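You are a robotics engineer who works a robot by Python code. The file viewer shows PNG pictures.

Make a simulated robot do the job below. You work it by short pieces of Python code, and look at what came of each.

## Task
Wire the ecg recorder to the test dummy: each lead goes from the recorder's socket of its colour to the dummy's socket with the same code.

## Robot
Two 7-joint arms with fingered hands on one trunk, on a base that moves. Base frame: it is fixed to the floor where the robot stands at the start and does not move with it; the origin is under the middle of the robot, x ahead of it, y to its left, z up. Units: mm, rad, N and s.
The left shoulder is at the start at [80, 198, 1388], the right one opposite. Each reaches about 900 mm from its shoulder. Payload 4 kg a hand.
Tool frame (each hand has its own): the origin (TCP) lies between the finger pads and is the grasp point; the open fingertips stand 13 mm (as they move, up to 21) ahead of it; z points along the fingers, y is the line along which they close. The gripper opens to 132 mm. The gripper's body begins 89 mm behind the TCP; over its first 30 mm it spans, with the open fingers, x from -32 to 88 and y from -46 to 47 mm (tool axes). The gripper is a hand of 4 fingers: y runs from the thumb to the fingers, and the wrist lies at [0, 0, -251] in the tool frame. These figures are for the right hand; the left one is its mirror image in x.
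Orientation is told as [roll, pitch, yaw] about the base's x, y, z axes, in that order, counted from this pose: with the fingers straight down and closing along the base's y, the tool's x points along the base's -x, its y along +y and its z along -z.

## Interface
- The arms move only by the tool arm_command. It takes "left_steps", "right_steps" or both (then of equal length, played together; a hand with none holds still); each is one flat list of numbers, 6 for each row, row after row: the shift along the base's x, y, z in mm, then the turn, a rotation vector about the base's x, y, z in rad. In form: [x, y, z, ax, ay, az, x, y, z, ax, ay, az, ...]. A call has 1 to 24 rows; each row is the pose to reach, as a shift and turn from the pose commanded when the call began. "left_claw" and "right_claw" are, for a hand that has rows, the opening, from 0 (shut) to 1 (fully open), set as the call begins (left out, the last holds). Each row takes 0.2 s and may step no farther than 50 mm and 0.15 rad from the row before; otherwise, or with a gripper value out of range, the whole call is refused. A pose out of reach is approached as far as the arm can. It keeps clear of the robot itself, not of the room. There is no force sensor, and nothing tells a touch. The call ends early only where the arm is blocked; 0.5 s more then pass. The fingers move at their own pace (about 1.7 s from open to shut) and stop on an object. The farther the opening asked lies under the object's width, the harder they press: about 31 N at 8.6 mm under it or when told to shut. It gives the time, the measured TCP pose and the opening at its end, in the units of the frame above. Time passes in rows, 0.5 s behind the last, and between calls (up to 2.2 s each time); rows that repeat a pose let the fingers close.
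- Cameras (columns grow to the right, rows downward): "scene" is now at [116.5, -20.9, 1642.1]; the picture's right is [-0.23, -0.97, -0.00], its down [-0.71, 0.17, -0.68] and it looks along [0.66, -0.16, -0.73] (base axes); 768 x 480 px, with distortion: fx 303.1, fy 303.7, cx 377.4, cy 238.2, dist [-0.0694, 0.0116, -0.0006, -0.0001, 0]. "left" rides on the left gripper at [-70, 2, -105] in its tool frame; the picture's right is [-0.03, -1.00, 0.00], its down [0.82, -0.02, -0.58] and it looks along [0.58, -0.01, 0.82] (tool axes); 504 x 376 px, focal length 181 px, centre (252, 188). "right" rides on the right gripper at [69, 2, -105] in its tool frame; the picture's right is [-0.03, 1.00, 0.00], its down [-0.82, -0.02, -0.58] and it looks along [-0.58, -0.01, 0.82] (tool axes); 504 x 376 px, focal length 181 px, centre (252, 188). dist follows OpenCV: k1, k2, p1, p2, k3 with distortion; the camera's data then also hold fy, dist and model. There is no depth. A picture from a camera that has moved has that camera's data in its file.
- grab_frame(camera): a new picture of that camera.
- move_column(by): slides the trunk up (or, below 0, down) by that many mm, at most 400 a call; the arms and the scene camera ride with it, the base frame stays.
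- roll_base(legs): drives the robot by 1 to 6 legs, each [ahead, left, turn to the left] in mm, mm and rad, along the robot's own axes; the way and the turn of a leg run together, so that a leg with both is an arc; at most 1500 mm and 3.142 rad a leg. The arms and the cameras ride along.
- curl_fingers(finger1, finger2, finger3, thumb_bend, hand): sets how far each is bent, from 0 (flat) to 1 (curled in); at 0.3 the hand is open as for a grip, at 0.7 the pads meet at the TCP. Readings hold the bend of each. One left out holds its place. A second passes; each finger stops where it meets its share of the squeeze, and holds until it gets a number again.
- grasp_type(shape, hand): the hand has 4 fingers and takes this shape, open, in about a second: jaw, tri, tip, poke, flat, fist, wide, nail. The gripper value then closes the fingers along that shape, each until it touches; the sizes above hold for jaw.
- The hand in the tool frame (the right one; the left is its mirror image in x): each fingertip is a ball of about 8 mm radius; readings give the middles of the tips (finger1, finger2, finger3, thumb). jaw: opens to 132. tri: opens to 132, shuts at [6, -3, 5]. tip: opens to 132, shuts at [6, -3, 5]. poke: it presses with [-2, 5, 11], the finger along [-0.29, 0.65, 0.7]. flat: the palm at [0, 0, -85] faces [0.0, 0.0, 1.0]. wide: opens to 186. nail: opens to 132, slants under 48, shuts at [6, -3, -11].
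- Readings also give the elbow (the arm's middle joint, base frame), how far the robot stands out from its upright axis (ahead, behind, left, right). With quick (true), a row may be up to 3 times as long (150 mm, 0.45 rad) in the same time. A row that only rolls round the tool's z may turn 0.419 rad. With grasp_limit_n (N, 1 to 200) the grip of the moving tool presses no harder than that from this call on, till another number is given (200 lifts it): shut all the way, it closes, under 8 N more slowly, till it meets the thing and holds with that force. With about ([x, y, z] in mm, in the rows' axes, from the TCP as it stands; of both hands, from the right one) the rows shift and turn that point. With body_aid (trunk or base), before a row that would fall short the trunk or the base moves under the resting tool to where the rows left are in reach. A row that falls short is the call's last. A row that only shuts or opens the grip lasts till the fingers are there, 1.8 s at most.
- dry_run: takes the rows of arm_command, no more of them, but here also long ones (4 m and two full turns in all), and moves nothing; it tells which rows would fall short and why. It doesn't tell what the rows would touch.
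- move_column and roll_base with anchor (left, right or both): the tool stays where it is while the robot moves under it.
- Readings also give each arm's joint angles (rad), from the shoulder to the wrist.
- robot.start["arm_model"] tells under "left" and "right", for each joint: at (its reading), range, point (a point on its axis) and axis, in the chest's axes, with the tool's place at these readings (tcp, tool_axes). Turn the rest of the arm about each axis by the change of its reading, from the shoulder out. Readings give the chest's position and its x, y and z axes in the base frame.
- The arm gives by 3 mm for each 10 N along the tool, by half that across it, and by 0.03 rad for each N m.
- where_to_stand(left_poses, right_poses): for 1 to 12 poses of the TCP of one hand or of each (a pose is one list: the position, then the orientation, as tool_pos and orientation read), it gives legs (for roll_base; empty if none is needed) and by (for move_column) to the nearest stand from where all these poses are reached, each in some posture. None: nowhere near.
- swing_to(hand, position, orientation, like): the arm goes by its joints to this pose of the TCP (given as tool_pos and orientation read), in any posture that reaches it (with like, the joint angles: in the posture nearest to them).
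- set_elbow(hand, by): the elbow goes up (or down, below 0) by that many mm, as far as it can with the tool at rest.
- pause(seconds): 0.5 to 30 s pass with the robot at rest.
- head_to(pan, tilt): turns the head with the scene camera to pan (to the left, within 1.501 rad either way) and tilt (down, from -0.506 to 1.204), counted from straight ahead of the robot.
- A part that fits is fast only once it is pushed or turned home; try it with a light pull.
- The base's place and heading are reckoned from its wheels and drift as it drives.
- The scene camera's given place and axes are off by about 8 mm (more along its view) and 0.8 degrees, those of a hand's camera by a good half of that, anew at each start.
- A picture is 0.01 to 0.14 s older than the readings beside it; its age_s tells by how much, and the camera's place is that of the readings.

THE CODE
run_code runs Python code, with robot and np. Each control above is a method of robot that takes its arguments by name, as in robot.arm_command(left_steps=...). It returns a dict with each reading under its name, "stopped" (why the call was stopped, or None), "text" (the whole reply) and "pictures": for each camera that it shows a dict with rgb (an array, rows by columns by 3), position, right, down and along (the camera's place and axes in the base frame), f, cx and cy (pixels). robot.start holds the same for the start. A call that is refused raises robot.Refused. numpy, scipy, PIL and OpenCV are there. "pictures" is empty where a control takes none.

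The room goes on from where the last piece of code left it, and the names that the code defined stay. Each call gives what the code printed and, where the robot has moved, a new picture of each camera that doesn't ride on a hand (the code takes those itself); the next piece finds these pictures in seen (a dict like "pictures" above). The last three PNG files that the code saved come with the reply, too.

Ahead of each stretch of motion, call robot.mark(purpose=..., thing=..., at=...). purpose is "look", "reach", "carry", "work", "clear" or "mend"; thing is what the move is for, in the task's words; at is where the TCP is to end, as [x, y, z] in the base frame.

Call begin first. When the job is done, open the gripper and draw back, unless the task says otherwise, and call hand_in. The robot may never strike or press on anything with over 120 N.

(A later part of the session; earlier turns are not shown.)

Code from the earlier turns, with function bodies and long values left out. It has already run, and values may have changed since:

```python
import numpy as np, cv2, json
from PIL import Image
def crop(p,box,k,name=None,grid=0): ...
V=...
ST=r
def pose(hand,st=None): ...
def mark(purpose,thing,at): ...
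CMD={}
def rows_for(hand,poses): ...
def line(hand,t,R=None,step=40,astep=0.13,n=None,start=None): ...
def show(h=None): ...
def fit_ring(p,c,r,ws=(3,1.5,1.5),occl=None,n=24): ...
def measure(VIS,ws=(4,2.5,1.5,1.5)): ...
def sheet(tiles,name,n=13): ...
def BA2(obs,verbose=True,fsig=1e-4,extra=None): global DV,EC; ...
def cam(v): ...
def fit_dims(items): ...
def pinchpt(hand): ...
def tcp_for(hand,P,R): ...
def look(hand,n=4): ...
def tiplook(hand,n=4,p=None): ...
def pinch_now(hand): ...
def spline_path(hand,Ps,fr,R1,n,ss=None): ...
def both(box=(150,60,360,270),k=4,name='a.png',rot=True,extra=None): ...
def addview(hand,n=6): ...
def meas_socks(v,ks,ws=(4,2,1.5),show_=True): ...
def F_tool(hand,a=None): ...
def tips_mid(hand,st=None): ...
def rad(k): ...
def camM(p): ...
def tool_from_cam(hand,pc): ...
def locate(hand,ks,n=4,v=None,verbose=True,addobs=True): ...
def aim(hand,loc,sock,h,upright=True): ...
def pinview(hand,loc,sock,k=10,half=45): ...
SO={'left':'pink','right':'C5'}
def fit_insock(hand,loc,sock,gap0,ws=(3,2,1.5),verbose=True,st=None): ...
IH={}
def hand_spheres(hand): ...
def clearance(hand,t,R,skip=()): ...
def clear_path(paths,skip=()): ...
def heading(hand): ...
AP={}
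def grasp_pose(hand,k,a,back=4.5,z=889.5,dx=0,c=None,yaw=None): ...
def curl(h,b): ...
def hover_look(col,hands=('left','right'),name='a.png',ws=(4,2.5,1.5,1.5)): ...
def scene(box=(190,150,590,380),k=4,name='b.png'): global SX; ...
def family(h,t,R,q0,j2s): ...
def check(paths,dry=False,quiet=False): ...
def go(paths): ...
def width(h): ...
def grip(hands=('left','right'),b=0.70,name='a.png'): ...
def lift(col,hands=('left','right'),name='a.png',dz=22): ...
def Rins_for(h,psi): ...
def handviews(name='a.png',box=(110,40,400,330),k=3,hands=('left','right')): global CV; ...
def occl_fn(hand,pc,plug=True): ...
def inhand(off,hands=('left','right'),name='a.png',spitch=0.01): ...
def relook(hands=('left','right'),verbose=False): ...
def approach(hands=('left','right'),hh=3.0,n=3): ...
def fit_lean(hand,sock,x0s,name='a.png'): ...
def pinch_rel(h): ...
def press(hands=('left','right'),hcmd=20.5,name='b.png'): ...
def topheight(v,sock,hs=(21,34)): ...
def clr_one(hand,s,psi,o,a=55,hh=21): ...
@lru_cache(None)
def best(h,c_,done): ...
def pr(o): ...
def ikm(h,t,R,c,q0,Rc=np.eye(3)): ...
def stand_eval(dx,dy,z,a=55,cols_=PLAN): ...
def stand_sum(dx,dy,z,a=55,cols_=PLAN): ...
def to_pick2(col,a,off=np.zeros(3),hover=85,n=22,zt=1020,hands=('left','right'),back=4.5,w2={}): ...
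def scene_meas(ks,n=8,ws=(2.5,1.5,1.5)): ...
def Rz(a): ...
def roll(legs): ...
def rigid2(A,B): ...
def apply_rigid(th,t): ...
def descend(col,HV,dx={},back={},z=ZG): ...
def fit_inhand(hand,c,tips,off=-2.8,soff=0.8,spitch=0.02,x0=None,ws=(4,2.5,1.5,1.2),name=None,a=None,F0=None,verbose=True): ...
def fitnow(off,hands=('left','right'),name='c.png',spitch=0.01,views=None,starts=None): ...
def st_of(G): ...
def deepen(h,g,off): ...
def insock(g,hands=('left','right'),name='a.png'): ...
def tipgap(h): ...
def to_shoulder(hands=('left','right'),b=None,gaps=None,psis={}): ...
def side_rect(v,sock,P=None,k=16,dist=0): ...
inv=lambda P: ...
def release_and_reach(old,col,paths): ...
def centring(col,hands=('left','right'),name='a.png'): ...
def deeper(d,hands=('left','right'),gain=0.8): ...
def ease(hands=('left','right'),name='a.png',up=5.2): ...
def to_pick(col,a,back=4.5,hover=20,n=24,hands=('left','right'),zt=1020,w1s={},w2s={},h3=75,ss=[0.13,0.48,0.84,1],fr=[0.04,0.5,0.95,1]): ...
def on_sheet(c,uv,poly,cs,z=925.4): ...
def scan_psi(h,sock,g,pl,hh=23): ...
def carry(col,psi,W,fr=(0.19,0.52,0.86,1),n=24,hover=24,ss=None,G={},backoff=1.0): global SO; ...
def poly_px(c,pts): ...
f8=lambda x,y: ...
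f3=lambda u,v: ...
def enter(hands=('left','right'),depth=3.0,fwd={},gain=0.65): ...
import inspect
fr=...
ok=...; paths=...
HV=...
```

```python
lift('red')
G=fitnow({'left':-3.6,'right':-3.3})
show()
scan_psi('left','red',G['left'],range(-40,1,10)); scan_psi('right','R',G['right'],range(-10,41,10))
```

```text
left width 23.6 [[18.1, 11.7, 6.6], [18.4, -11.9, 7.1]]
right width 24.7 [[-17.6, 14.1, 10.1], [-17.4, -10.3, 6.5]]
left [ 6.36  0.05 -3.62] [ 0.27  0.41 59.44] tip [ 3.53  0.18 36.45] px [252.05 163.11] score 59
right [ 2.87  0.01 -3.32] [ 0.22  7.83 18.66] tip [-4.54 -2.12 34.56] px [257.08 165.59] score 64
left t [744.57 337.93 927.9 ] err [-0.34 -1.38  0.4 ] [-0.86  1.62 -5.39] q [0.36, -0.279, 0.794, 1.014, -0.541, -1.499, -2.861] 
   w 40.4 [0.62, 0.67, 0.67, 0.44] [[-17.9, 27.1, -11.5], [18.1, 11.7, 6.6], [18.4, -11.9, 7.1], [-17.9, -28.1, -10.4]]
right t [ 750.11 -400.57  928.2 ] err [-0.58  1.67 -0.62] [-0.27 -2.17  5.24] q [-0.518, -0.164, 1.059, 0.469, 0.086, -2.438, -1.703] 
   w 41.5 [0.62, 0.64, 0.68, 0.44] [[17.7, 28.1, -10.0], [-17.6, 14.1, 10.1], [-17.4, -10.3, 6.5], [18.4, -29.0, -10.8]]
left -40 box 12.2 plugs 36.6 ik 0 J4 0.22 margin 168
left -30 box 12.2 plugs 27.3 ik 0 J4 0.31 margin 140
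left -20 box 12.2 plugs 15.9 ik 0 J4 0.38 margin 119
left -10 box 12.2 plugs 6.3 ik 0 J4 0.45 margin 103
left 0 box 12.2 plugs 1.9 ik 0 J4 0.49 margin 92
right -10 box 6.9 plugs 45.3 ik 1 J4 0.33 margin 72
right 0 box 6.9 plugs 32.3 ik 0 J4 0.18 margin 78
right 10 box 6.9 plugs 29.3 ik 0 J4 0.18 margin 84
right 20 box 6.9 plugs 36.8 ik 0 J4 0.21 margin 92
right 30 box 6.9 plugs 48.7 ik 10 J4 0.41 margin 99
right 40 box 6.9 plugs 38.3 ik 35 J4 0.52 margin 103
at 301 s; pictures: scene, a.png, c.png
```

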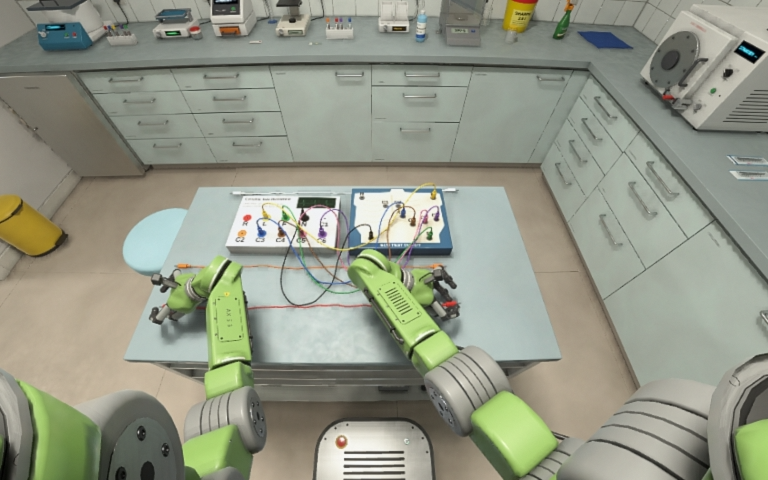

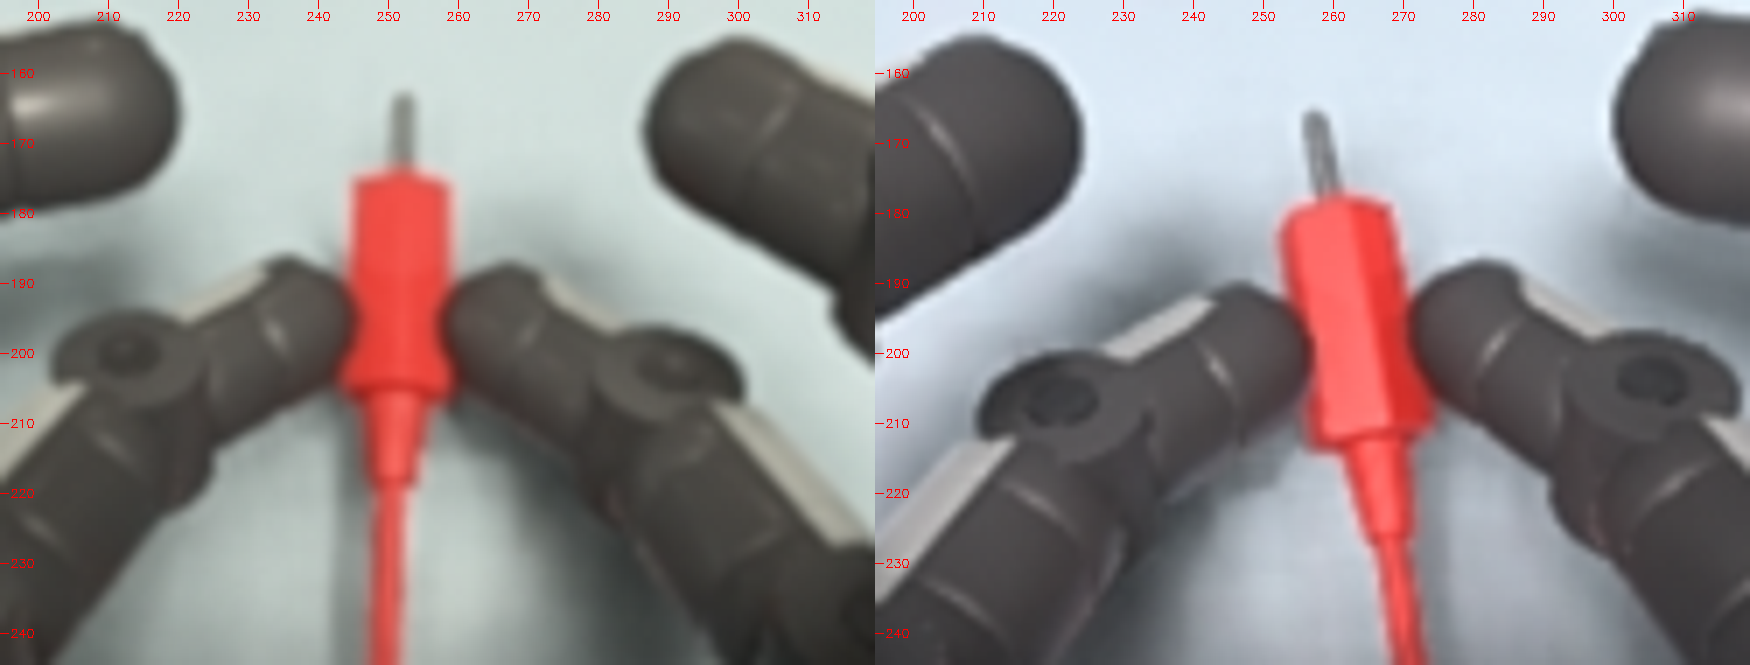

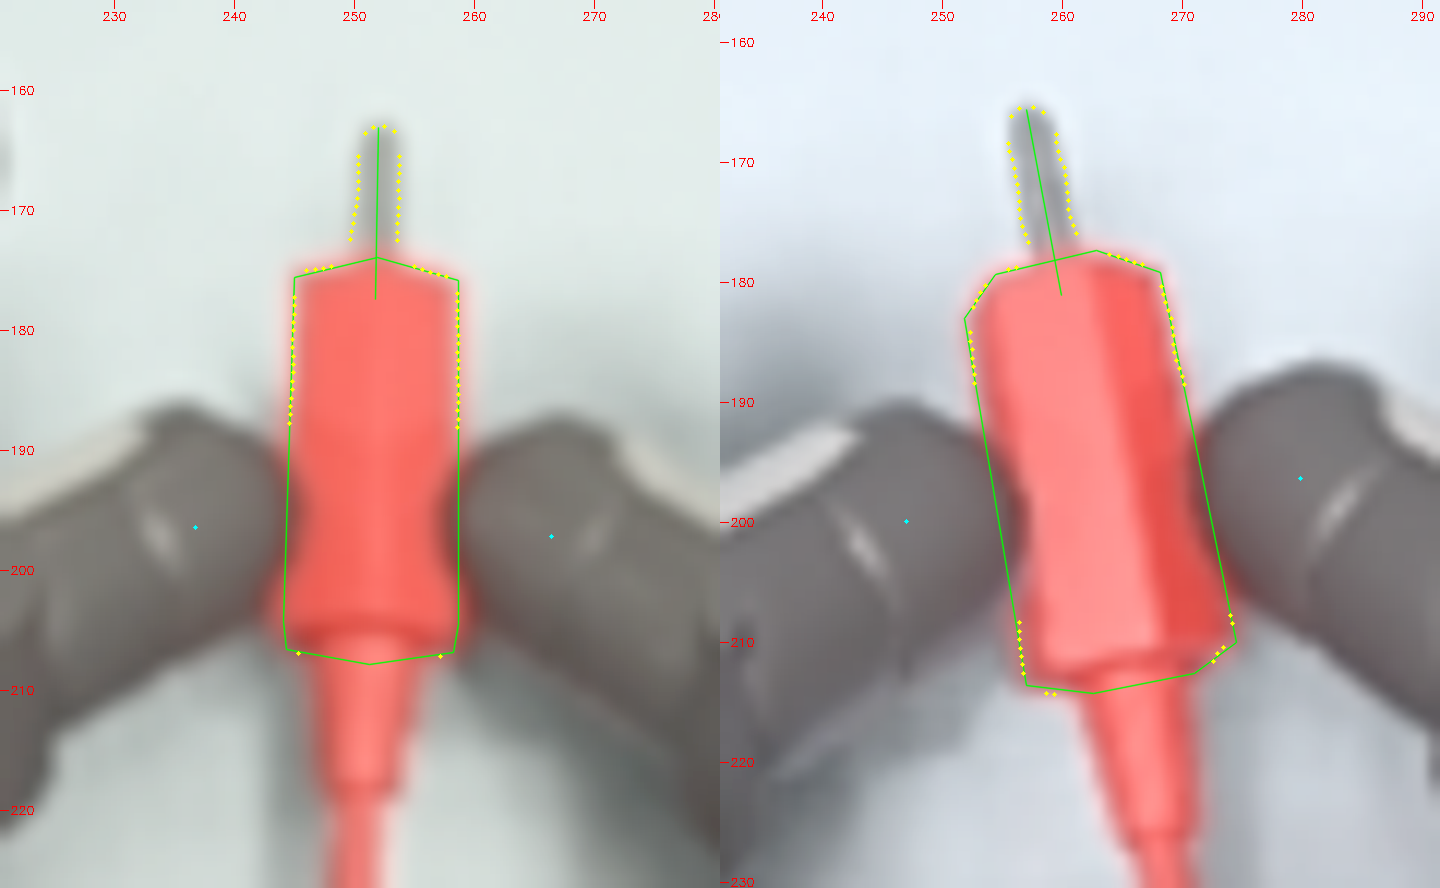

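```python
W={'left':[[790,305,1000],[915,235,1060],[1008,196,1025]],'right':[[800,-355,1000],[950,-255,1075],[1083,-175,1035]]}
for pr in (-10,0,8,15):
    paths=carry('red',{'left':-24,'right':pr},W,G=G)
    print(pr); clear_path(paths); print(check(paths,True))
    # end of press
    t,R=paths['right'][-1]
    print(robot.dry_run(right_steps=rows_for('right',[(t+[0,0,-34],R)]))['text'].split('\n')[0])
print([round(float(np.linalg.norm((a[0]+a[1]@pinchpt('left'))-(b[0]+b[1]@pinchpt('right'))))) for a,b in zip(paths['left'],paths['right'])])
```

```text
-10
left {'table': '38@0', 'box': '44@23', 'plugs': '37@23'}
right {'table': '38@0', 'box': '38@23', 'plugs': '70@23'}
hands apart 215
left 24 step 28 0.119 ik 0.4 min [ 0.35 -0.28  0.68  0.48 -0.48 -2.18 -2.86] max [ 0.48  0.47  1.08  1.06  0.89 -1.5  -2.03] end [ 0.48  0.44  0.68  0.5   0.89 -1.5  -2.09] | trunk margin 30 row 2
right 24 step 36 0.144 ik 0.1 min [-0.5  -0.19  0.16  0.21  0.05 -2.64 -1.67] max [-0.38  0.96  1.33  0.48  0.54 -1.09 -0.58] end [-0.4   0.9   0.16  0.41  0.05 -1.09 -0.58] | trunk margin 64 row 6
every row is in reach
True
every row is in reach
0
left {'table': '38@0', 'box': '44@23', 'plugs': '37@23'}
right {'table': '38@0', 'box': '38@23', 'plugs': '61@23'}
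hands apart 215
left 24 step 28 0.119 ik 0.4 min [ 0.35 -0.28  0.68  0.48 -0.48 -2.18 -2.86] max [ 0.48  0.47  1.08  1.06  0.89 -1.5  -2.03] end [ 0.48  0.44  0.68  0.5   0.89 -1.5  -2.09] | trunk margin 30 row 2
right 24 step 36 0.137 ik 0.4 min [-0.5  -0.19  0.25  0.23  0.14 -2.63 -1.67] max [-0.35  0.91  1.33  0.48  0.56 -1.09 -0.86] end [-0.35  0.81  0.25  0.44  0.2  -1.09 -0.86] | trunk margin 64 row 6
every row is in reach
True
every row is in reach
8
left {'table': '38@0', 'box': '44@23', 'plugs': '37@23'}
right {'table': '38@0', 'box': '38@23', 'plugs': '59@23'}
hands apart 216
left 24 step 28 0.119 ik 0.4 min [ 0.35 -0.28  0.68  0.48 -0.48 -2.18 -2.86] max [ 0.48  0.47  1.08  1.06  0.89 -1.5  -2.03] end [ 0.48  0.44  0.68  0.5   0.89 -1.5  -2.09] | trunk margin 30 row 2
right 24 step 36 0.132 ik 0.3 min [-0.5  -0.2   0.27  0.24  0.14 -2.62 -1.68] max [-0.32  0.9   1.34  0.49  0.58 -1.09 -1.07] end [-0.32  0.8   0.27  0.45  0.32 -1.09 -1.08] | trunk margin 64 row 6
every row is in reach
True
every row is in reach
15
left {'table': '38@0', 'box': '44@23', 'plugs': '37@23'}
right {'table': '38@0', 'box': '38@23', 'plugs': '59@23'}
hands apart 216
left 24 step 28 0.119 ik 0.4 min [ 0.35 -0.28  0.68  0.48 -0.48 -2.18 -2.86] max [ 0.48  0.47  1.08  1.06  0.89 -1.5  -2.03] end [ 0.48  0.44  0.68  0.5   0.89 -1.5  -2.09] | trunk margin 30 row 2
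right 24 step 36 0.128 ik 0.1 min [-0.5  -0.2   0.24  0.24  0.14 -2.62 -1.68] max [-0.28  0.92  1.34  0.49  0.6  -1.1  -1.25] end [-0.28  0.82  0.24  0.45  0.43 -1.1  -1.27] | trunk margin 63 row 6
every row is in reach
True
every row is in reach
[725, 716, 705, 691, 676, 660, 639, 612, 580, 548, 517, 491, 468, 443, 420, 401, 386, 379, 375, 372, 370, 368, 366, 366]
at 301 s; pictures: scene
```

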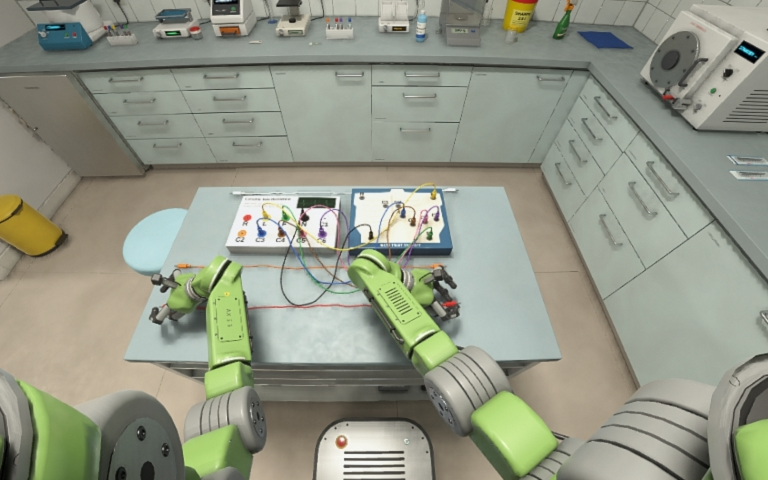

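```python
paths=carry('red',{'left':-24,'right':4},W,G=G)
mark('carry','red lead',paths['left'][-1][0]); go(paths)
print({h:round(width(h),1) for h in CMD})
handviews(); scene((190,130,480,340),6)
```

```text
{'left': 23.6, 'right': 24.7}
at 307 s; pictures: scene, a.png, b.png
```

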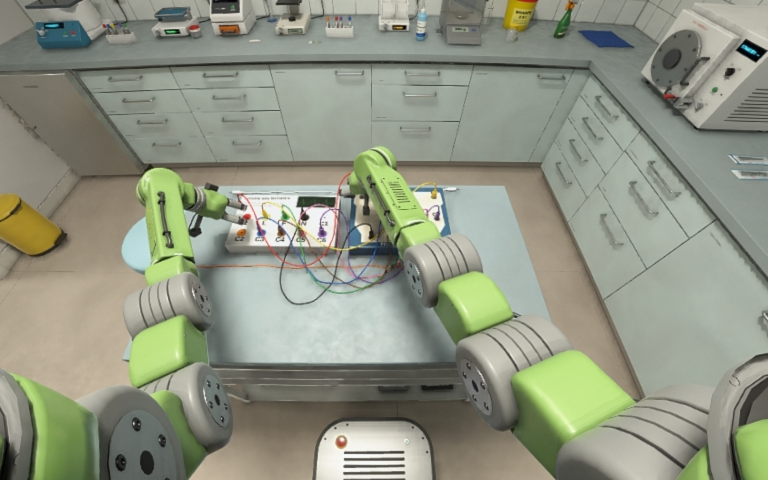

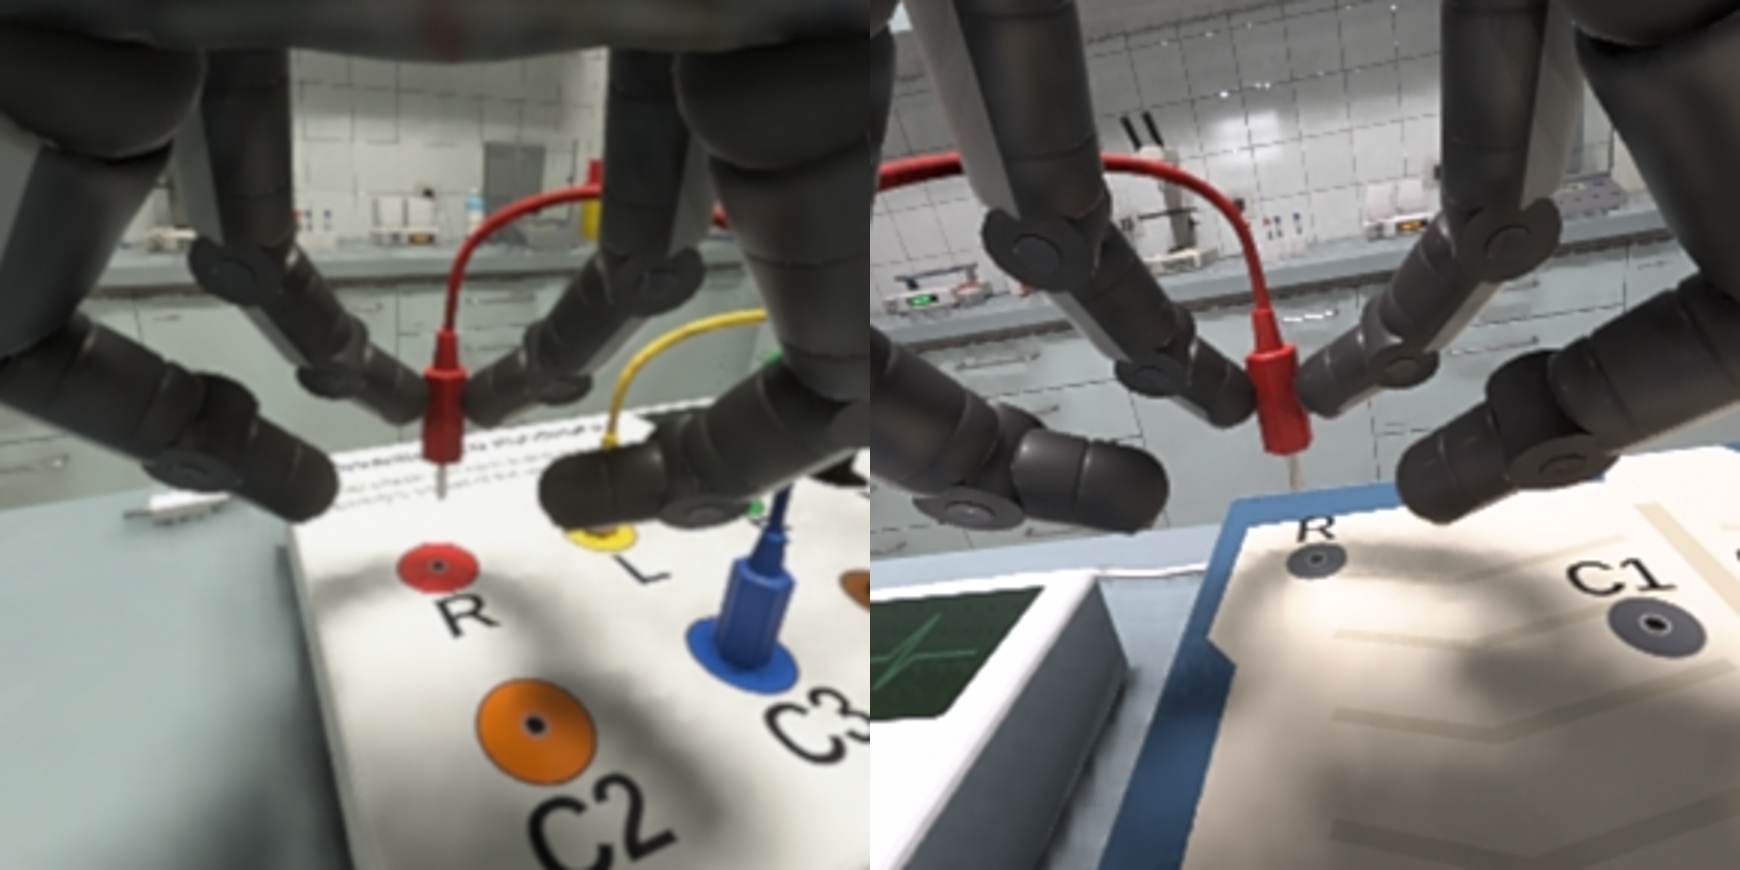

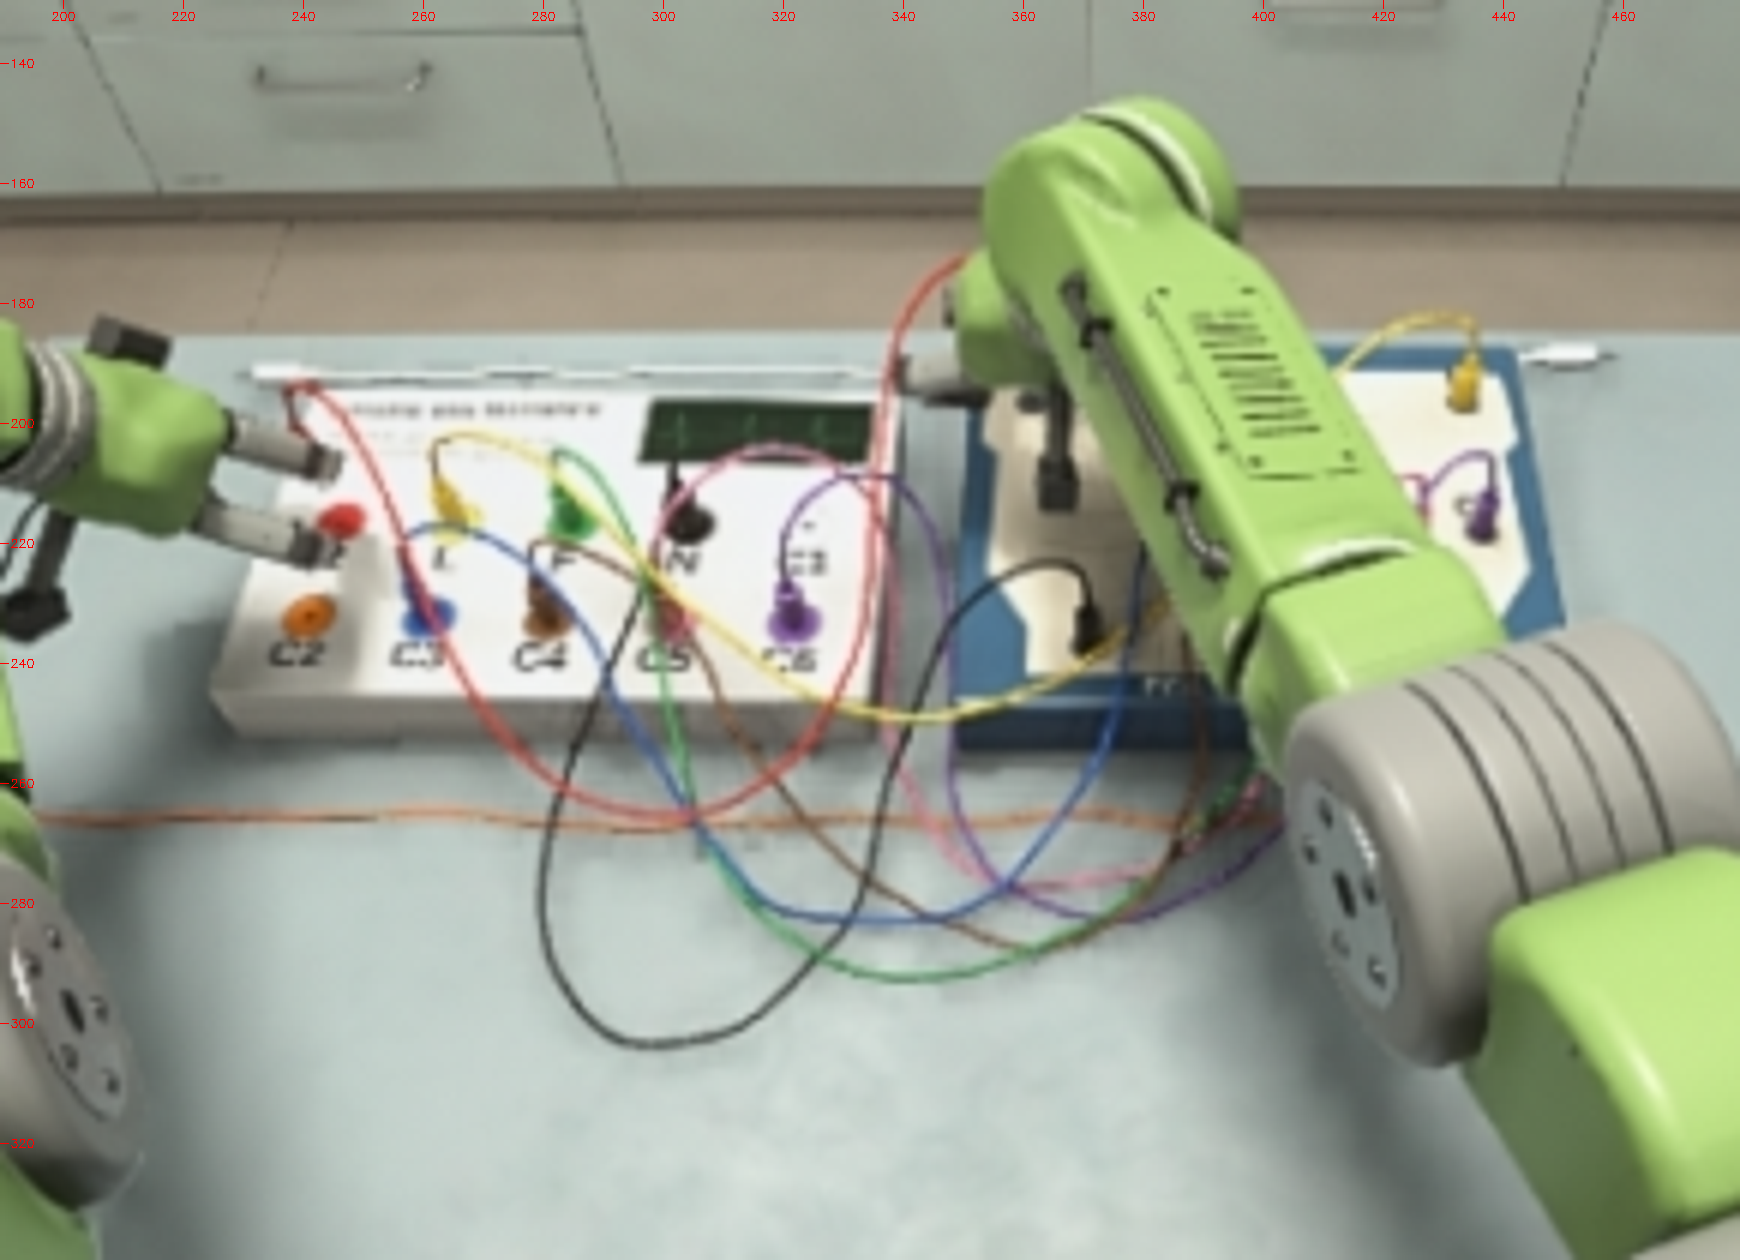

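```python
IH.update(fitnow({'left':-3.6,'right':-3.3},views=CV,starts=st_of(G),name='a.png'))
RG={'left':['red','orange'],'right':['R','C1']}
LO={h:locate(h,RG[h],v=CV[h]) for h in SO}
for h in SO: aim(h,LO[h],SO[h],3)
```

```text
left [ 6.15  0.21 -3.67] [ 0.32 -0.64 60.38] tip [ 3.71 -0.26 36.32] px [252.54 163.38] score 55
right [ 2.88 -0.03 -3.37] [ 0.28  8.58 13.22] tip [-4.64 -2.45 34.57] px [256.68 165.7 ] score 52
L143 dv [-0.62 -1.39 -0.57] n {'red': 36, 'orange': 36} {'orange': [0.38, 0.15]} t-cmd [ 0.65 -1.63  0.02]
R144 dv [ 0.64 -0.59 -0.69] n {'R': 36, 'C1': 36} {'R': [-0.0, -0.01], 'C1': [0.03, 0.17]} t-cmd [ 0.48  1.95 -0.86]
left red tip: fwd 0.28 left -0.64 up 24.20  tilt fwd -0.0 left 1.3 deg
right R tip: fwd -0.03 left 1.55 up 23.10  tilt fwd -0.2 left -0.7 deg
at 307 s; pictures: a.png
```

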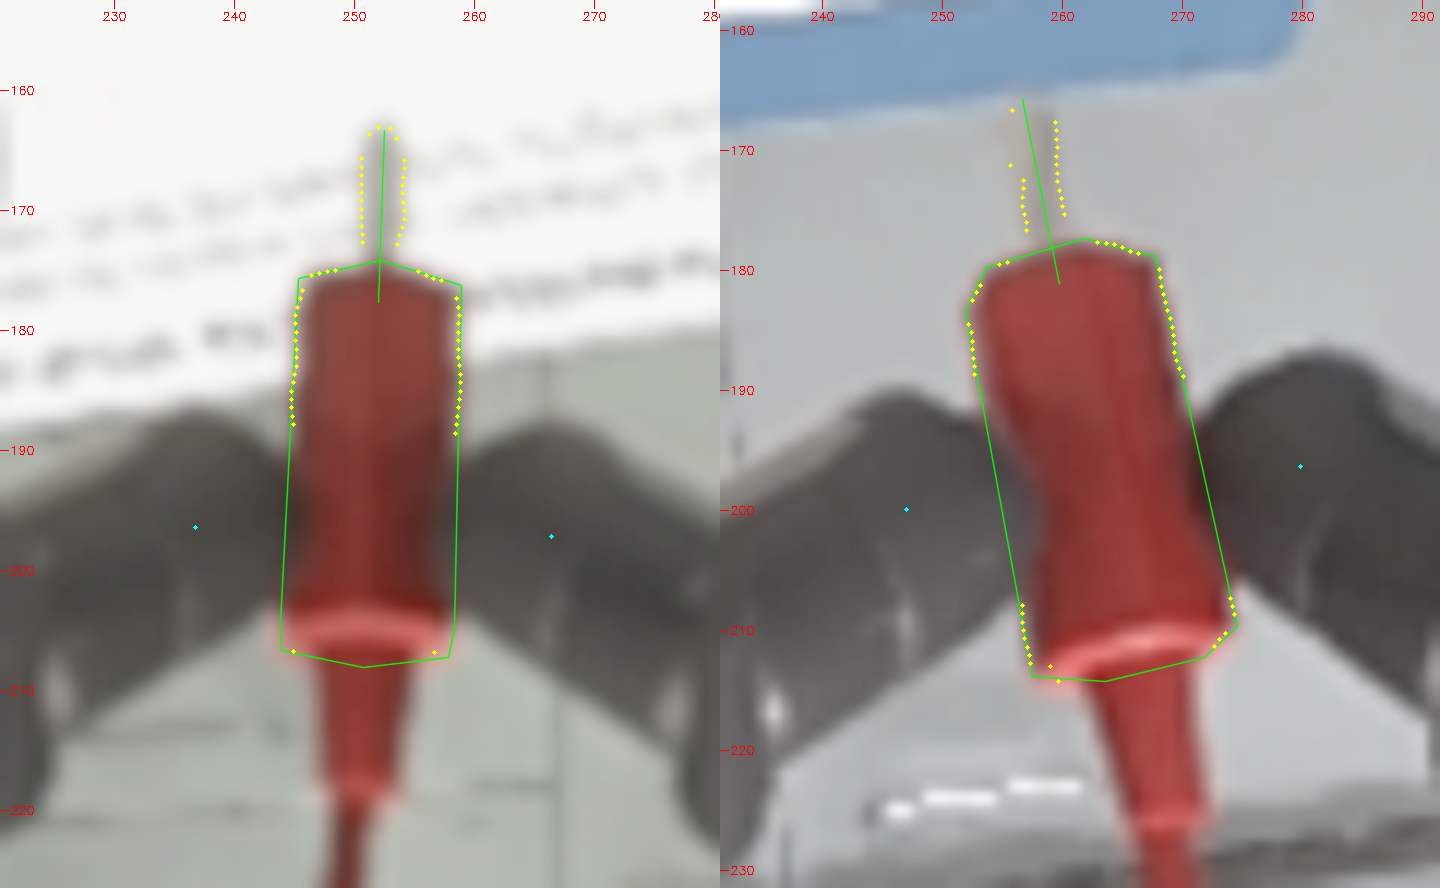

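```python
IH['left']=deepen('left',IH['left'],-3.9); IH['right']=deepen('right',G['right'],-3.55)
approach()
```

```text
left red tip: fwd 0.51 left -0.64 up 24.07  tilt fwd -0.0 left 1.3 deg
right R tip: fwd 0.19 left 1.87 up 22.97  tilt fwd -0.1 left -0.0 deg
L145 dv [-0.54 -0.35 -0.37] n {'red': 33, 'orange': 36} {'orange': [0.41, 0.13]} t-cmd [ 0.32 -2.31  1.05]
R146 dv [ 0.05  0.13 -0.09] n {'R': 31, 'C1': 36} {'R': [0.01, -0.0], 'C1': [-0.22, 0.09]} t-cmd [ 0.47  1.76 -0.67]
left red tip: fwd 0.07 left -0.82 up 4.10  tilt fwd 0.2 left -0.0 deg
right R tip: fwd -0.11 left -0.19 up 3.16  tilt fwd -0.1 left 0.0 deg
at 308 s; pictures: scene, a.png
```

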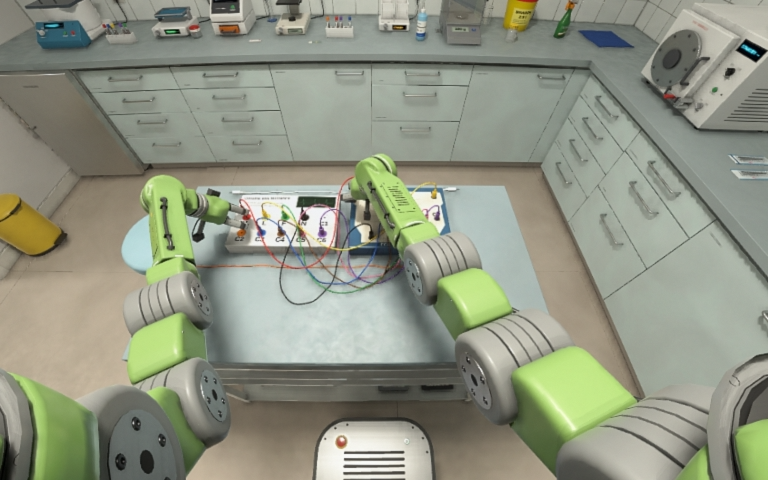

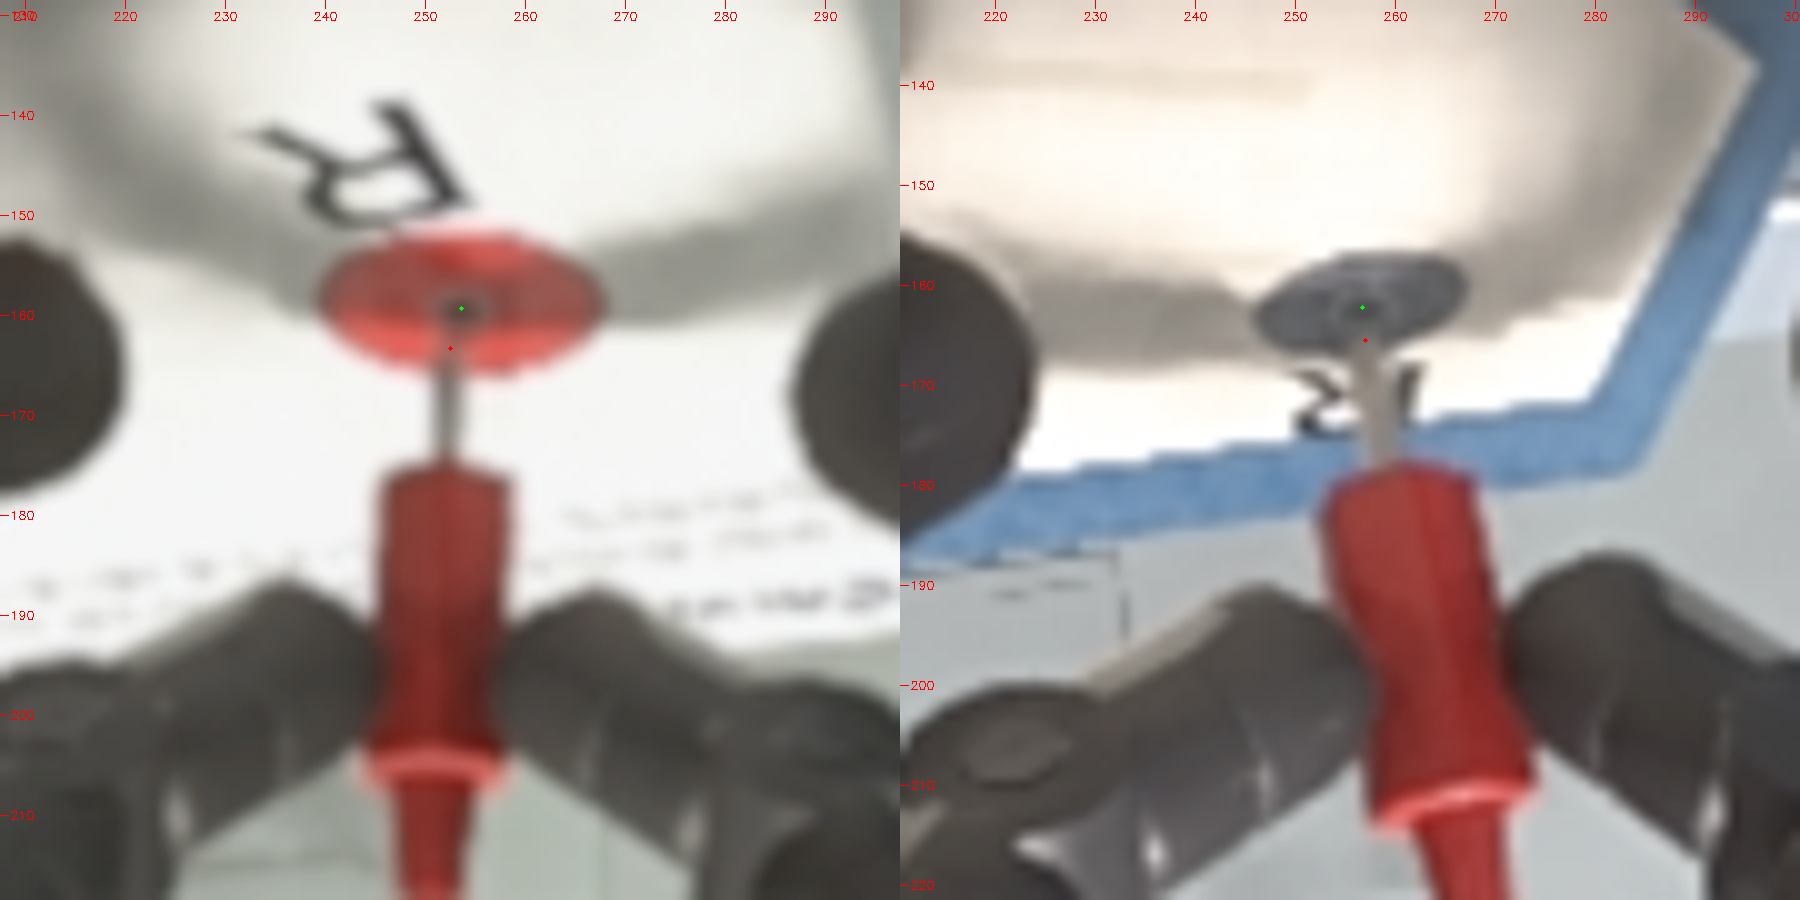

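```python
enter(depth=5,gain=0.8)
```

```text
left red tip: fwd 0.07 left -0.82 up 4.10  tilt fwd 0.2 left -0.0 deg
right R tip: fwd -0.11 left -0.19 up 3.16  tilt fwd -0.1 left 0.0 deg
left red tip: fwd -0.31 left 0.45 up -3.43  tilt fwd 0.2 left -0.0 deg
   lag [ 0.23 -1.64  2.59] width 22.3
right R tip: fwd -0.23 left 0.28 up -3.24  tilt fwd 0.1 left 0.0 deg
   lag [0.11 2.   1.03] width 24.7
at 309 s; pictures: scene, a.png
```

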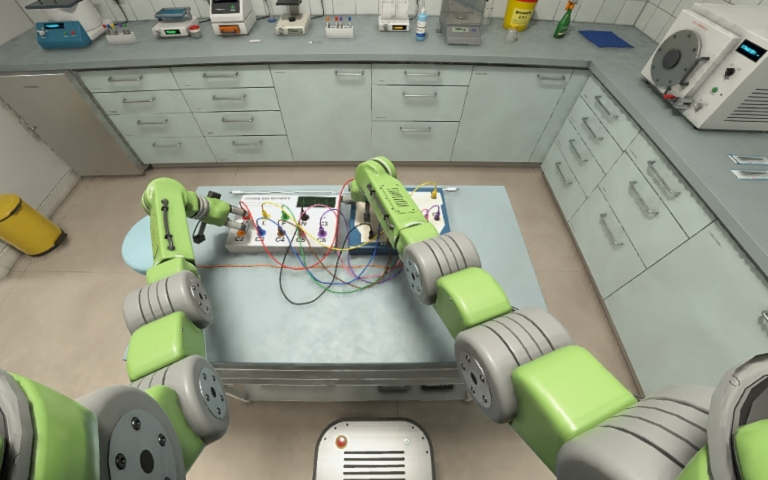

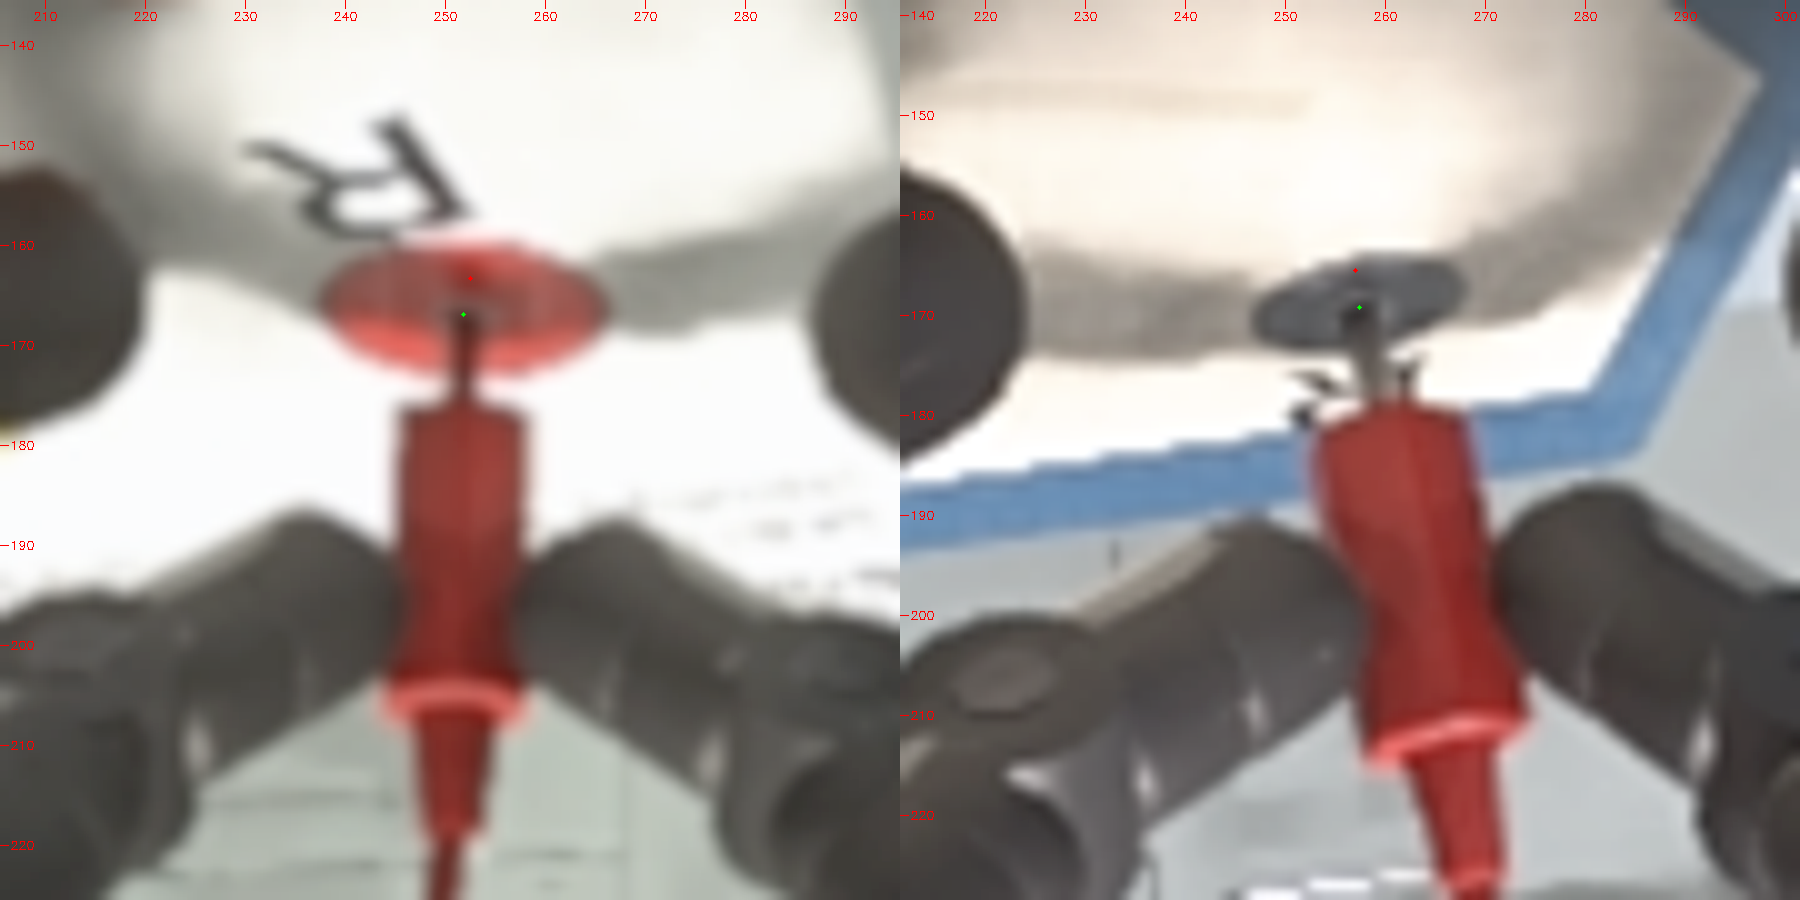

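```python
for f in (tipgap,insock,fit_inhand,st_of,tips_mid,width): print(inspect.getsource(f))
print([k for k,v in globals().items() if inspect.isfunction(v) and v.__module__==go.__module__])
print({h:tipgap(h) for h in SO}, tips_mid('left'))
vs=[k for k in V if k[0]=='L'][-3:]; print(vs)
Image.fromarray(np.hstack([crop(V[v][2],(225,150,280,235),11,None,10) for v in vs])).save('a.png')
```

```text
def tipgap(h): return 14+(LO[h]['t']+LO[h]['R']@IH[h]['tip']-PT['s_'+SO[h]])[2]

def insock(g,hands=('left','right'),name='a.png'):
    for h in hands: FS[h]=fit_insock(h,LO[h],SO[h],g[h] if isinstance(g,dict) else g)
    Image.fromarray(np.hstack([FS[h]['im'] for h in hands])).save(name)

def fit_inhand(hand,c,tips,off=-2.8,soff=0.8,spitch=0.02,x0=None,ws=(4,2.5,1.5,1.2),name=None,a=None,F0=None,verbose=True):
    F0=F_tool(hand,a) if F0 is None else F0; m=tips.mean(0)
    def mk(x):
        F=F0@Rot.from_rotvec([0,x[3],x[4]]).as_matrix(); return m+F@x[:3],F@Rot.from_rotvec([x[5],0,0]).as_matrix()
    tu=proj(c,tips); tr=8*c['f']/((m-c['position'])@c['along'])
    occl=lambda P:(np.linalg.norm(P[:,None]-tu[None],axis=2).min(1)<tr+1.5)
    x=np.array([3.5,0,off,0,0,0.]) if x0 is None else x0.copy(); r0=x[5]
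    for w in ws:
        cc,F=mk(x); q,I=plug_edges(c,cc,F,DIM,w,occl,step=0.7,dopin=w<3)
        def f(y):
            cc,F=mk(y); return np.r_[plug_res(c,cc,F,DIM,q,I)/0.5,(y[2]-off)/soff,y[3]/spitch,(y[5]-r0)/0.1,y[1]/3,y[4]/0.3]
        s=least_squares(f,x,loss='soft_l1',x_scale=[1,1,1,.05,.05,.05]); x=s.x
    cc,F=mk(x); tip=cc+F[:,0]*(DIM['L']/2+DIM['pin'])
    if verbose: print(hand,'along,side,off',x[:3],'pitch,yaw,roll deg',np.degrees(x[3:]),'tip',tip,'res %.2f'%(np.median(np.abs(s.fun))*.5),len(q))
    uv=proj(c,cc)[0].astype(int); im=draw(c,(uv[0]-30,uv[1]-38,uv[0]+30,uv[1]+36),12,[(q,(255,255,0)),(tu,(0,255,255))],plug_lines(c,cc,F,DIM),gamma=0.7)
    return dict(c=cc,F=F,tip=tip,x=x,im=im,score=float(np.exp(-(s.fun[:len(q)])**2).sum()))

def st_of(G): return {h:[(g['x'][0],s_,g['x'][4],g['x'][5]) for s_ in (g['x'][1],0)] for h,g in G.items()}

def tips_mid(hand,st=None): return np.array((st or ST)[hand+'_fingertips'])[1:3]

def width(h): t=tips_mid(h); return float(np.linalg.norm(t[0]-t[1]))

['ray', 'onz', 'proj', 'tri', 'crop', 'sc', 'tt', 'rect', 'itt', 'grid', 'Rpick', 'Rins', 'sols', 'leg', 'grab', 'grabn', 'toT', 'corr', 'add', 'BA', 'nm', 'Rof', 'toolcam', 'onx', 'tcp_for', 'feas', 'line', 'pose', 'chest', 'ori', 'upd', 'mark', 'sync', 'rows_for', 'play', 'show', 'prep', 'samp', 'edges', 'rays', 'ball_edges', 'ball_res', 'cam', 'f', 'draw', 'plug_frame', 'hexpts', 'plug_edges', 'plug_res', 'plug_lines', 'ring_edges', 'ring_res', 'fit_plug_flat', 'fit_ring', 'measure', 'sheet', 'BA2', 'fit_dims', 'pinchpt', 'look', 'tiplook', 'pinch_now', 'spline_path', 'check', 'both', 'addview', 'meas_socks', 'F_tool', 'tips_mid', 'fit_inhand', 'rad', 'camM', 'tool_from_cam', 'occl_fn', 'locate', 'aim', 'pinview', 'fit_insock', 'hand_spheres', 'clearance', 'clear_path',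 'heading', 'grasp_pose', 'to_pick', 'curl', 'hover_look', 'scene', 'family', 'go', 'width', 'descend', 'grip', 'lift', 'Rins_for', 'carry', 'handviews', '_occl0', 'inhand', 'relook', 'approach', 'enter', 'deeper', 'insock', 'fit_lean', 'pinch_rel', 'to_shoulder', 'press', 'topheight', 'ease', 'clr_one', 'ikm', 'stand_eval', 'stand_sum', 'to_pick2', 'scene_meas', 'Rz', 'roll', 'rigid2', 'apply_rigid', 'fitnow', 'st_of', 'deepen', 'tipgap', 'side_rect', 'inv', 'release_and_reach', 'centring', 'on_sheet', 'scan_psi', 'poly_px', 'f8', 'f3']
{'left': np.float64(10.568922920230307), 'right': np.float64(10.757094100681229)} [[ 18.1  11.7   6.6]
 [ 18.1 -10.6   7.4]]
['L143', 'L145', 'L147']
at 309 s; pictures: a.png
```

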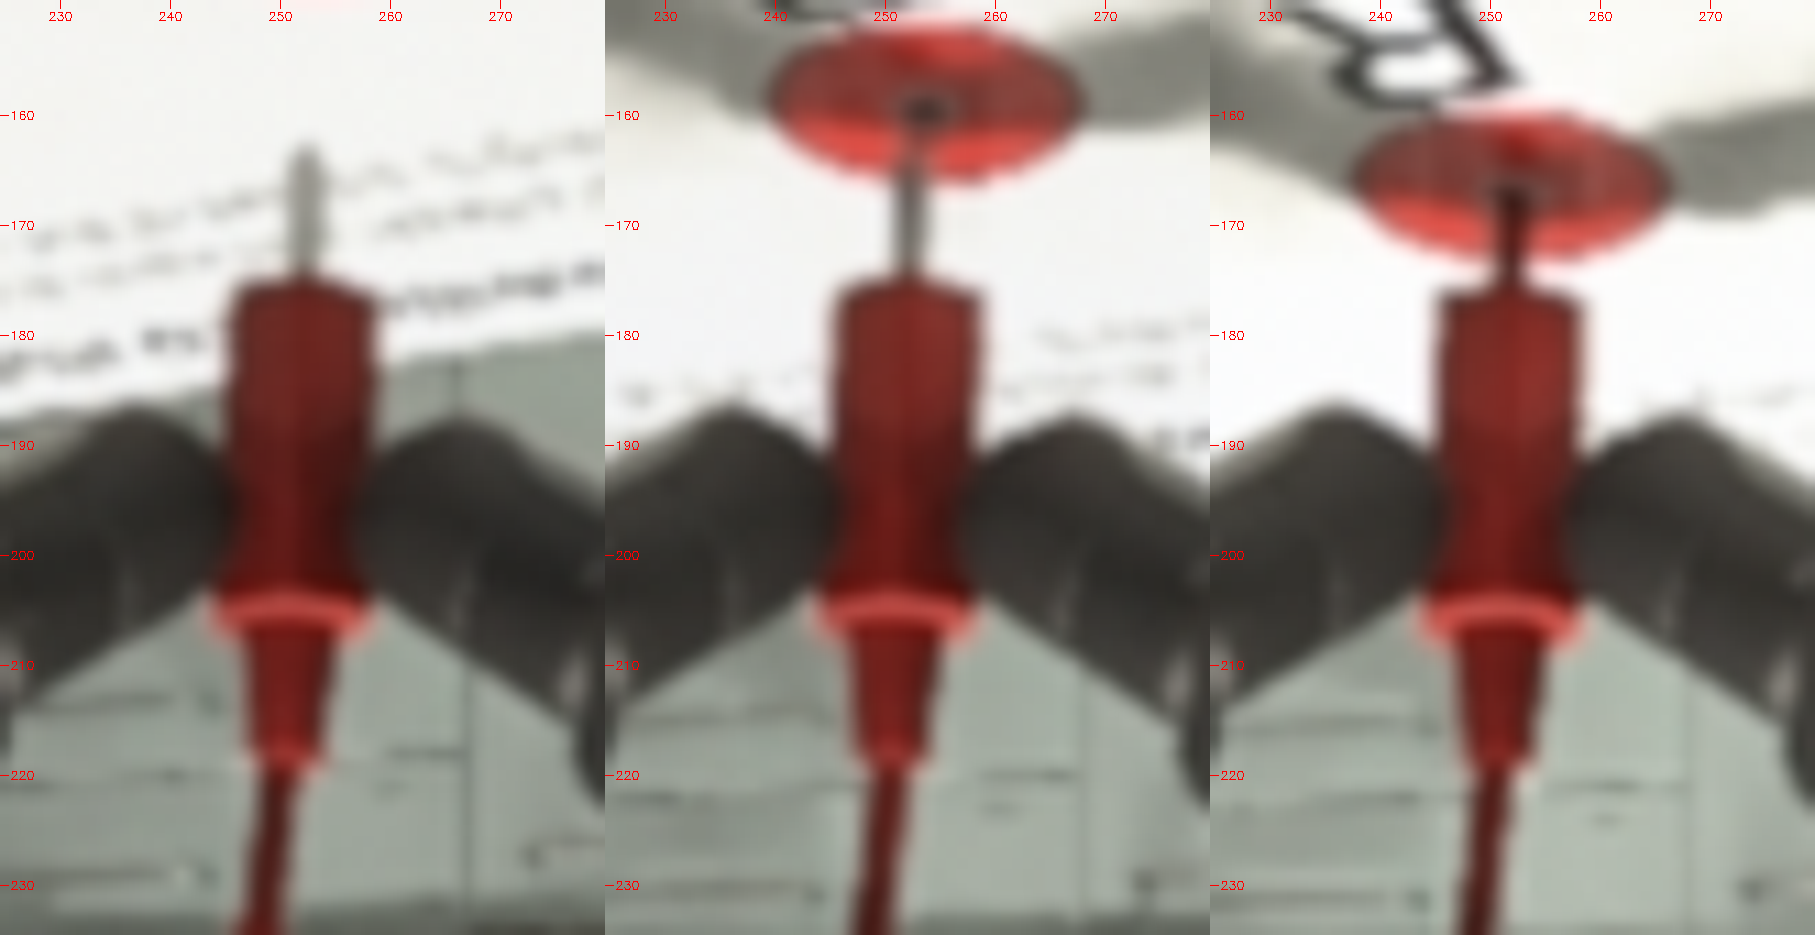

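```python
for v in ('L143','L145','L147'):
    c=tiplook('left',p=V[v][2])
    g=fit_inhand('left',c,np.array([[18.1,11.5,6.6],[18.2,-11.5,7.1]]),off=-3.9,soff=0.3,spitch=0.3,a=AP['left'],x0=np.array([6,0,-3.9,0,0,1.05]),ws=(2,1.5,1.2))
```

```text
left along,side,off [ 6.58  0.19 -3.99] pitch,yaw,roll deg [ 2.21 -0.83 61.2 ] tip [ 4.64 -0.28 37.3 ] res 0.13 68
left along,side,off [ 7.26  0.04 -3.95] pitch,yaw,roll deg [ 6.72 -0.33 60.99] tip [ 6.74 -0.15 38.87] res 0.14 62
left along,side,off [ 7.7   0.22 -3.94] pitch,yaw,roll deg [11.82 -0.2  61.69] tip [ 9.46  0.1  40.16] res 0.20 59
at 309 s; pictures: none, as the robot has not moved
```

```python
deeper({'left':4.0,'right':3.8},gain=0.6)
```

```text
left red tip: fwd 0.06 left 0.42 up -7.12  tilt fwd 0.4 left -0.0 deg
   lag [ 0.27 -1.38  2.85] width 22.3
right R tip: fwd 0.85 left 0.32 up -5.52  tilt fwd 0.1 left 0.0 deg
   lag [0.75 2.4  2.54] width 23.1
{'left': np.float64(6.875213723677575), 'right': np.float64(8.482775902523258)}
left red gap 7.18 pitch,yaw,roll [-0.15  1.99  8.61] side 0.64 | pinch fwd -4.1 left -0.1 up 25.4 width 22.3
right R gap 8.21 pitch,yaw,roll [ -0.08  -6.75 -11.11] side -3.24 | pinch fwd -2.0 left 3.2 up 25.4 width 23.1
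at 310 s; pictures: scene, a.png
```

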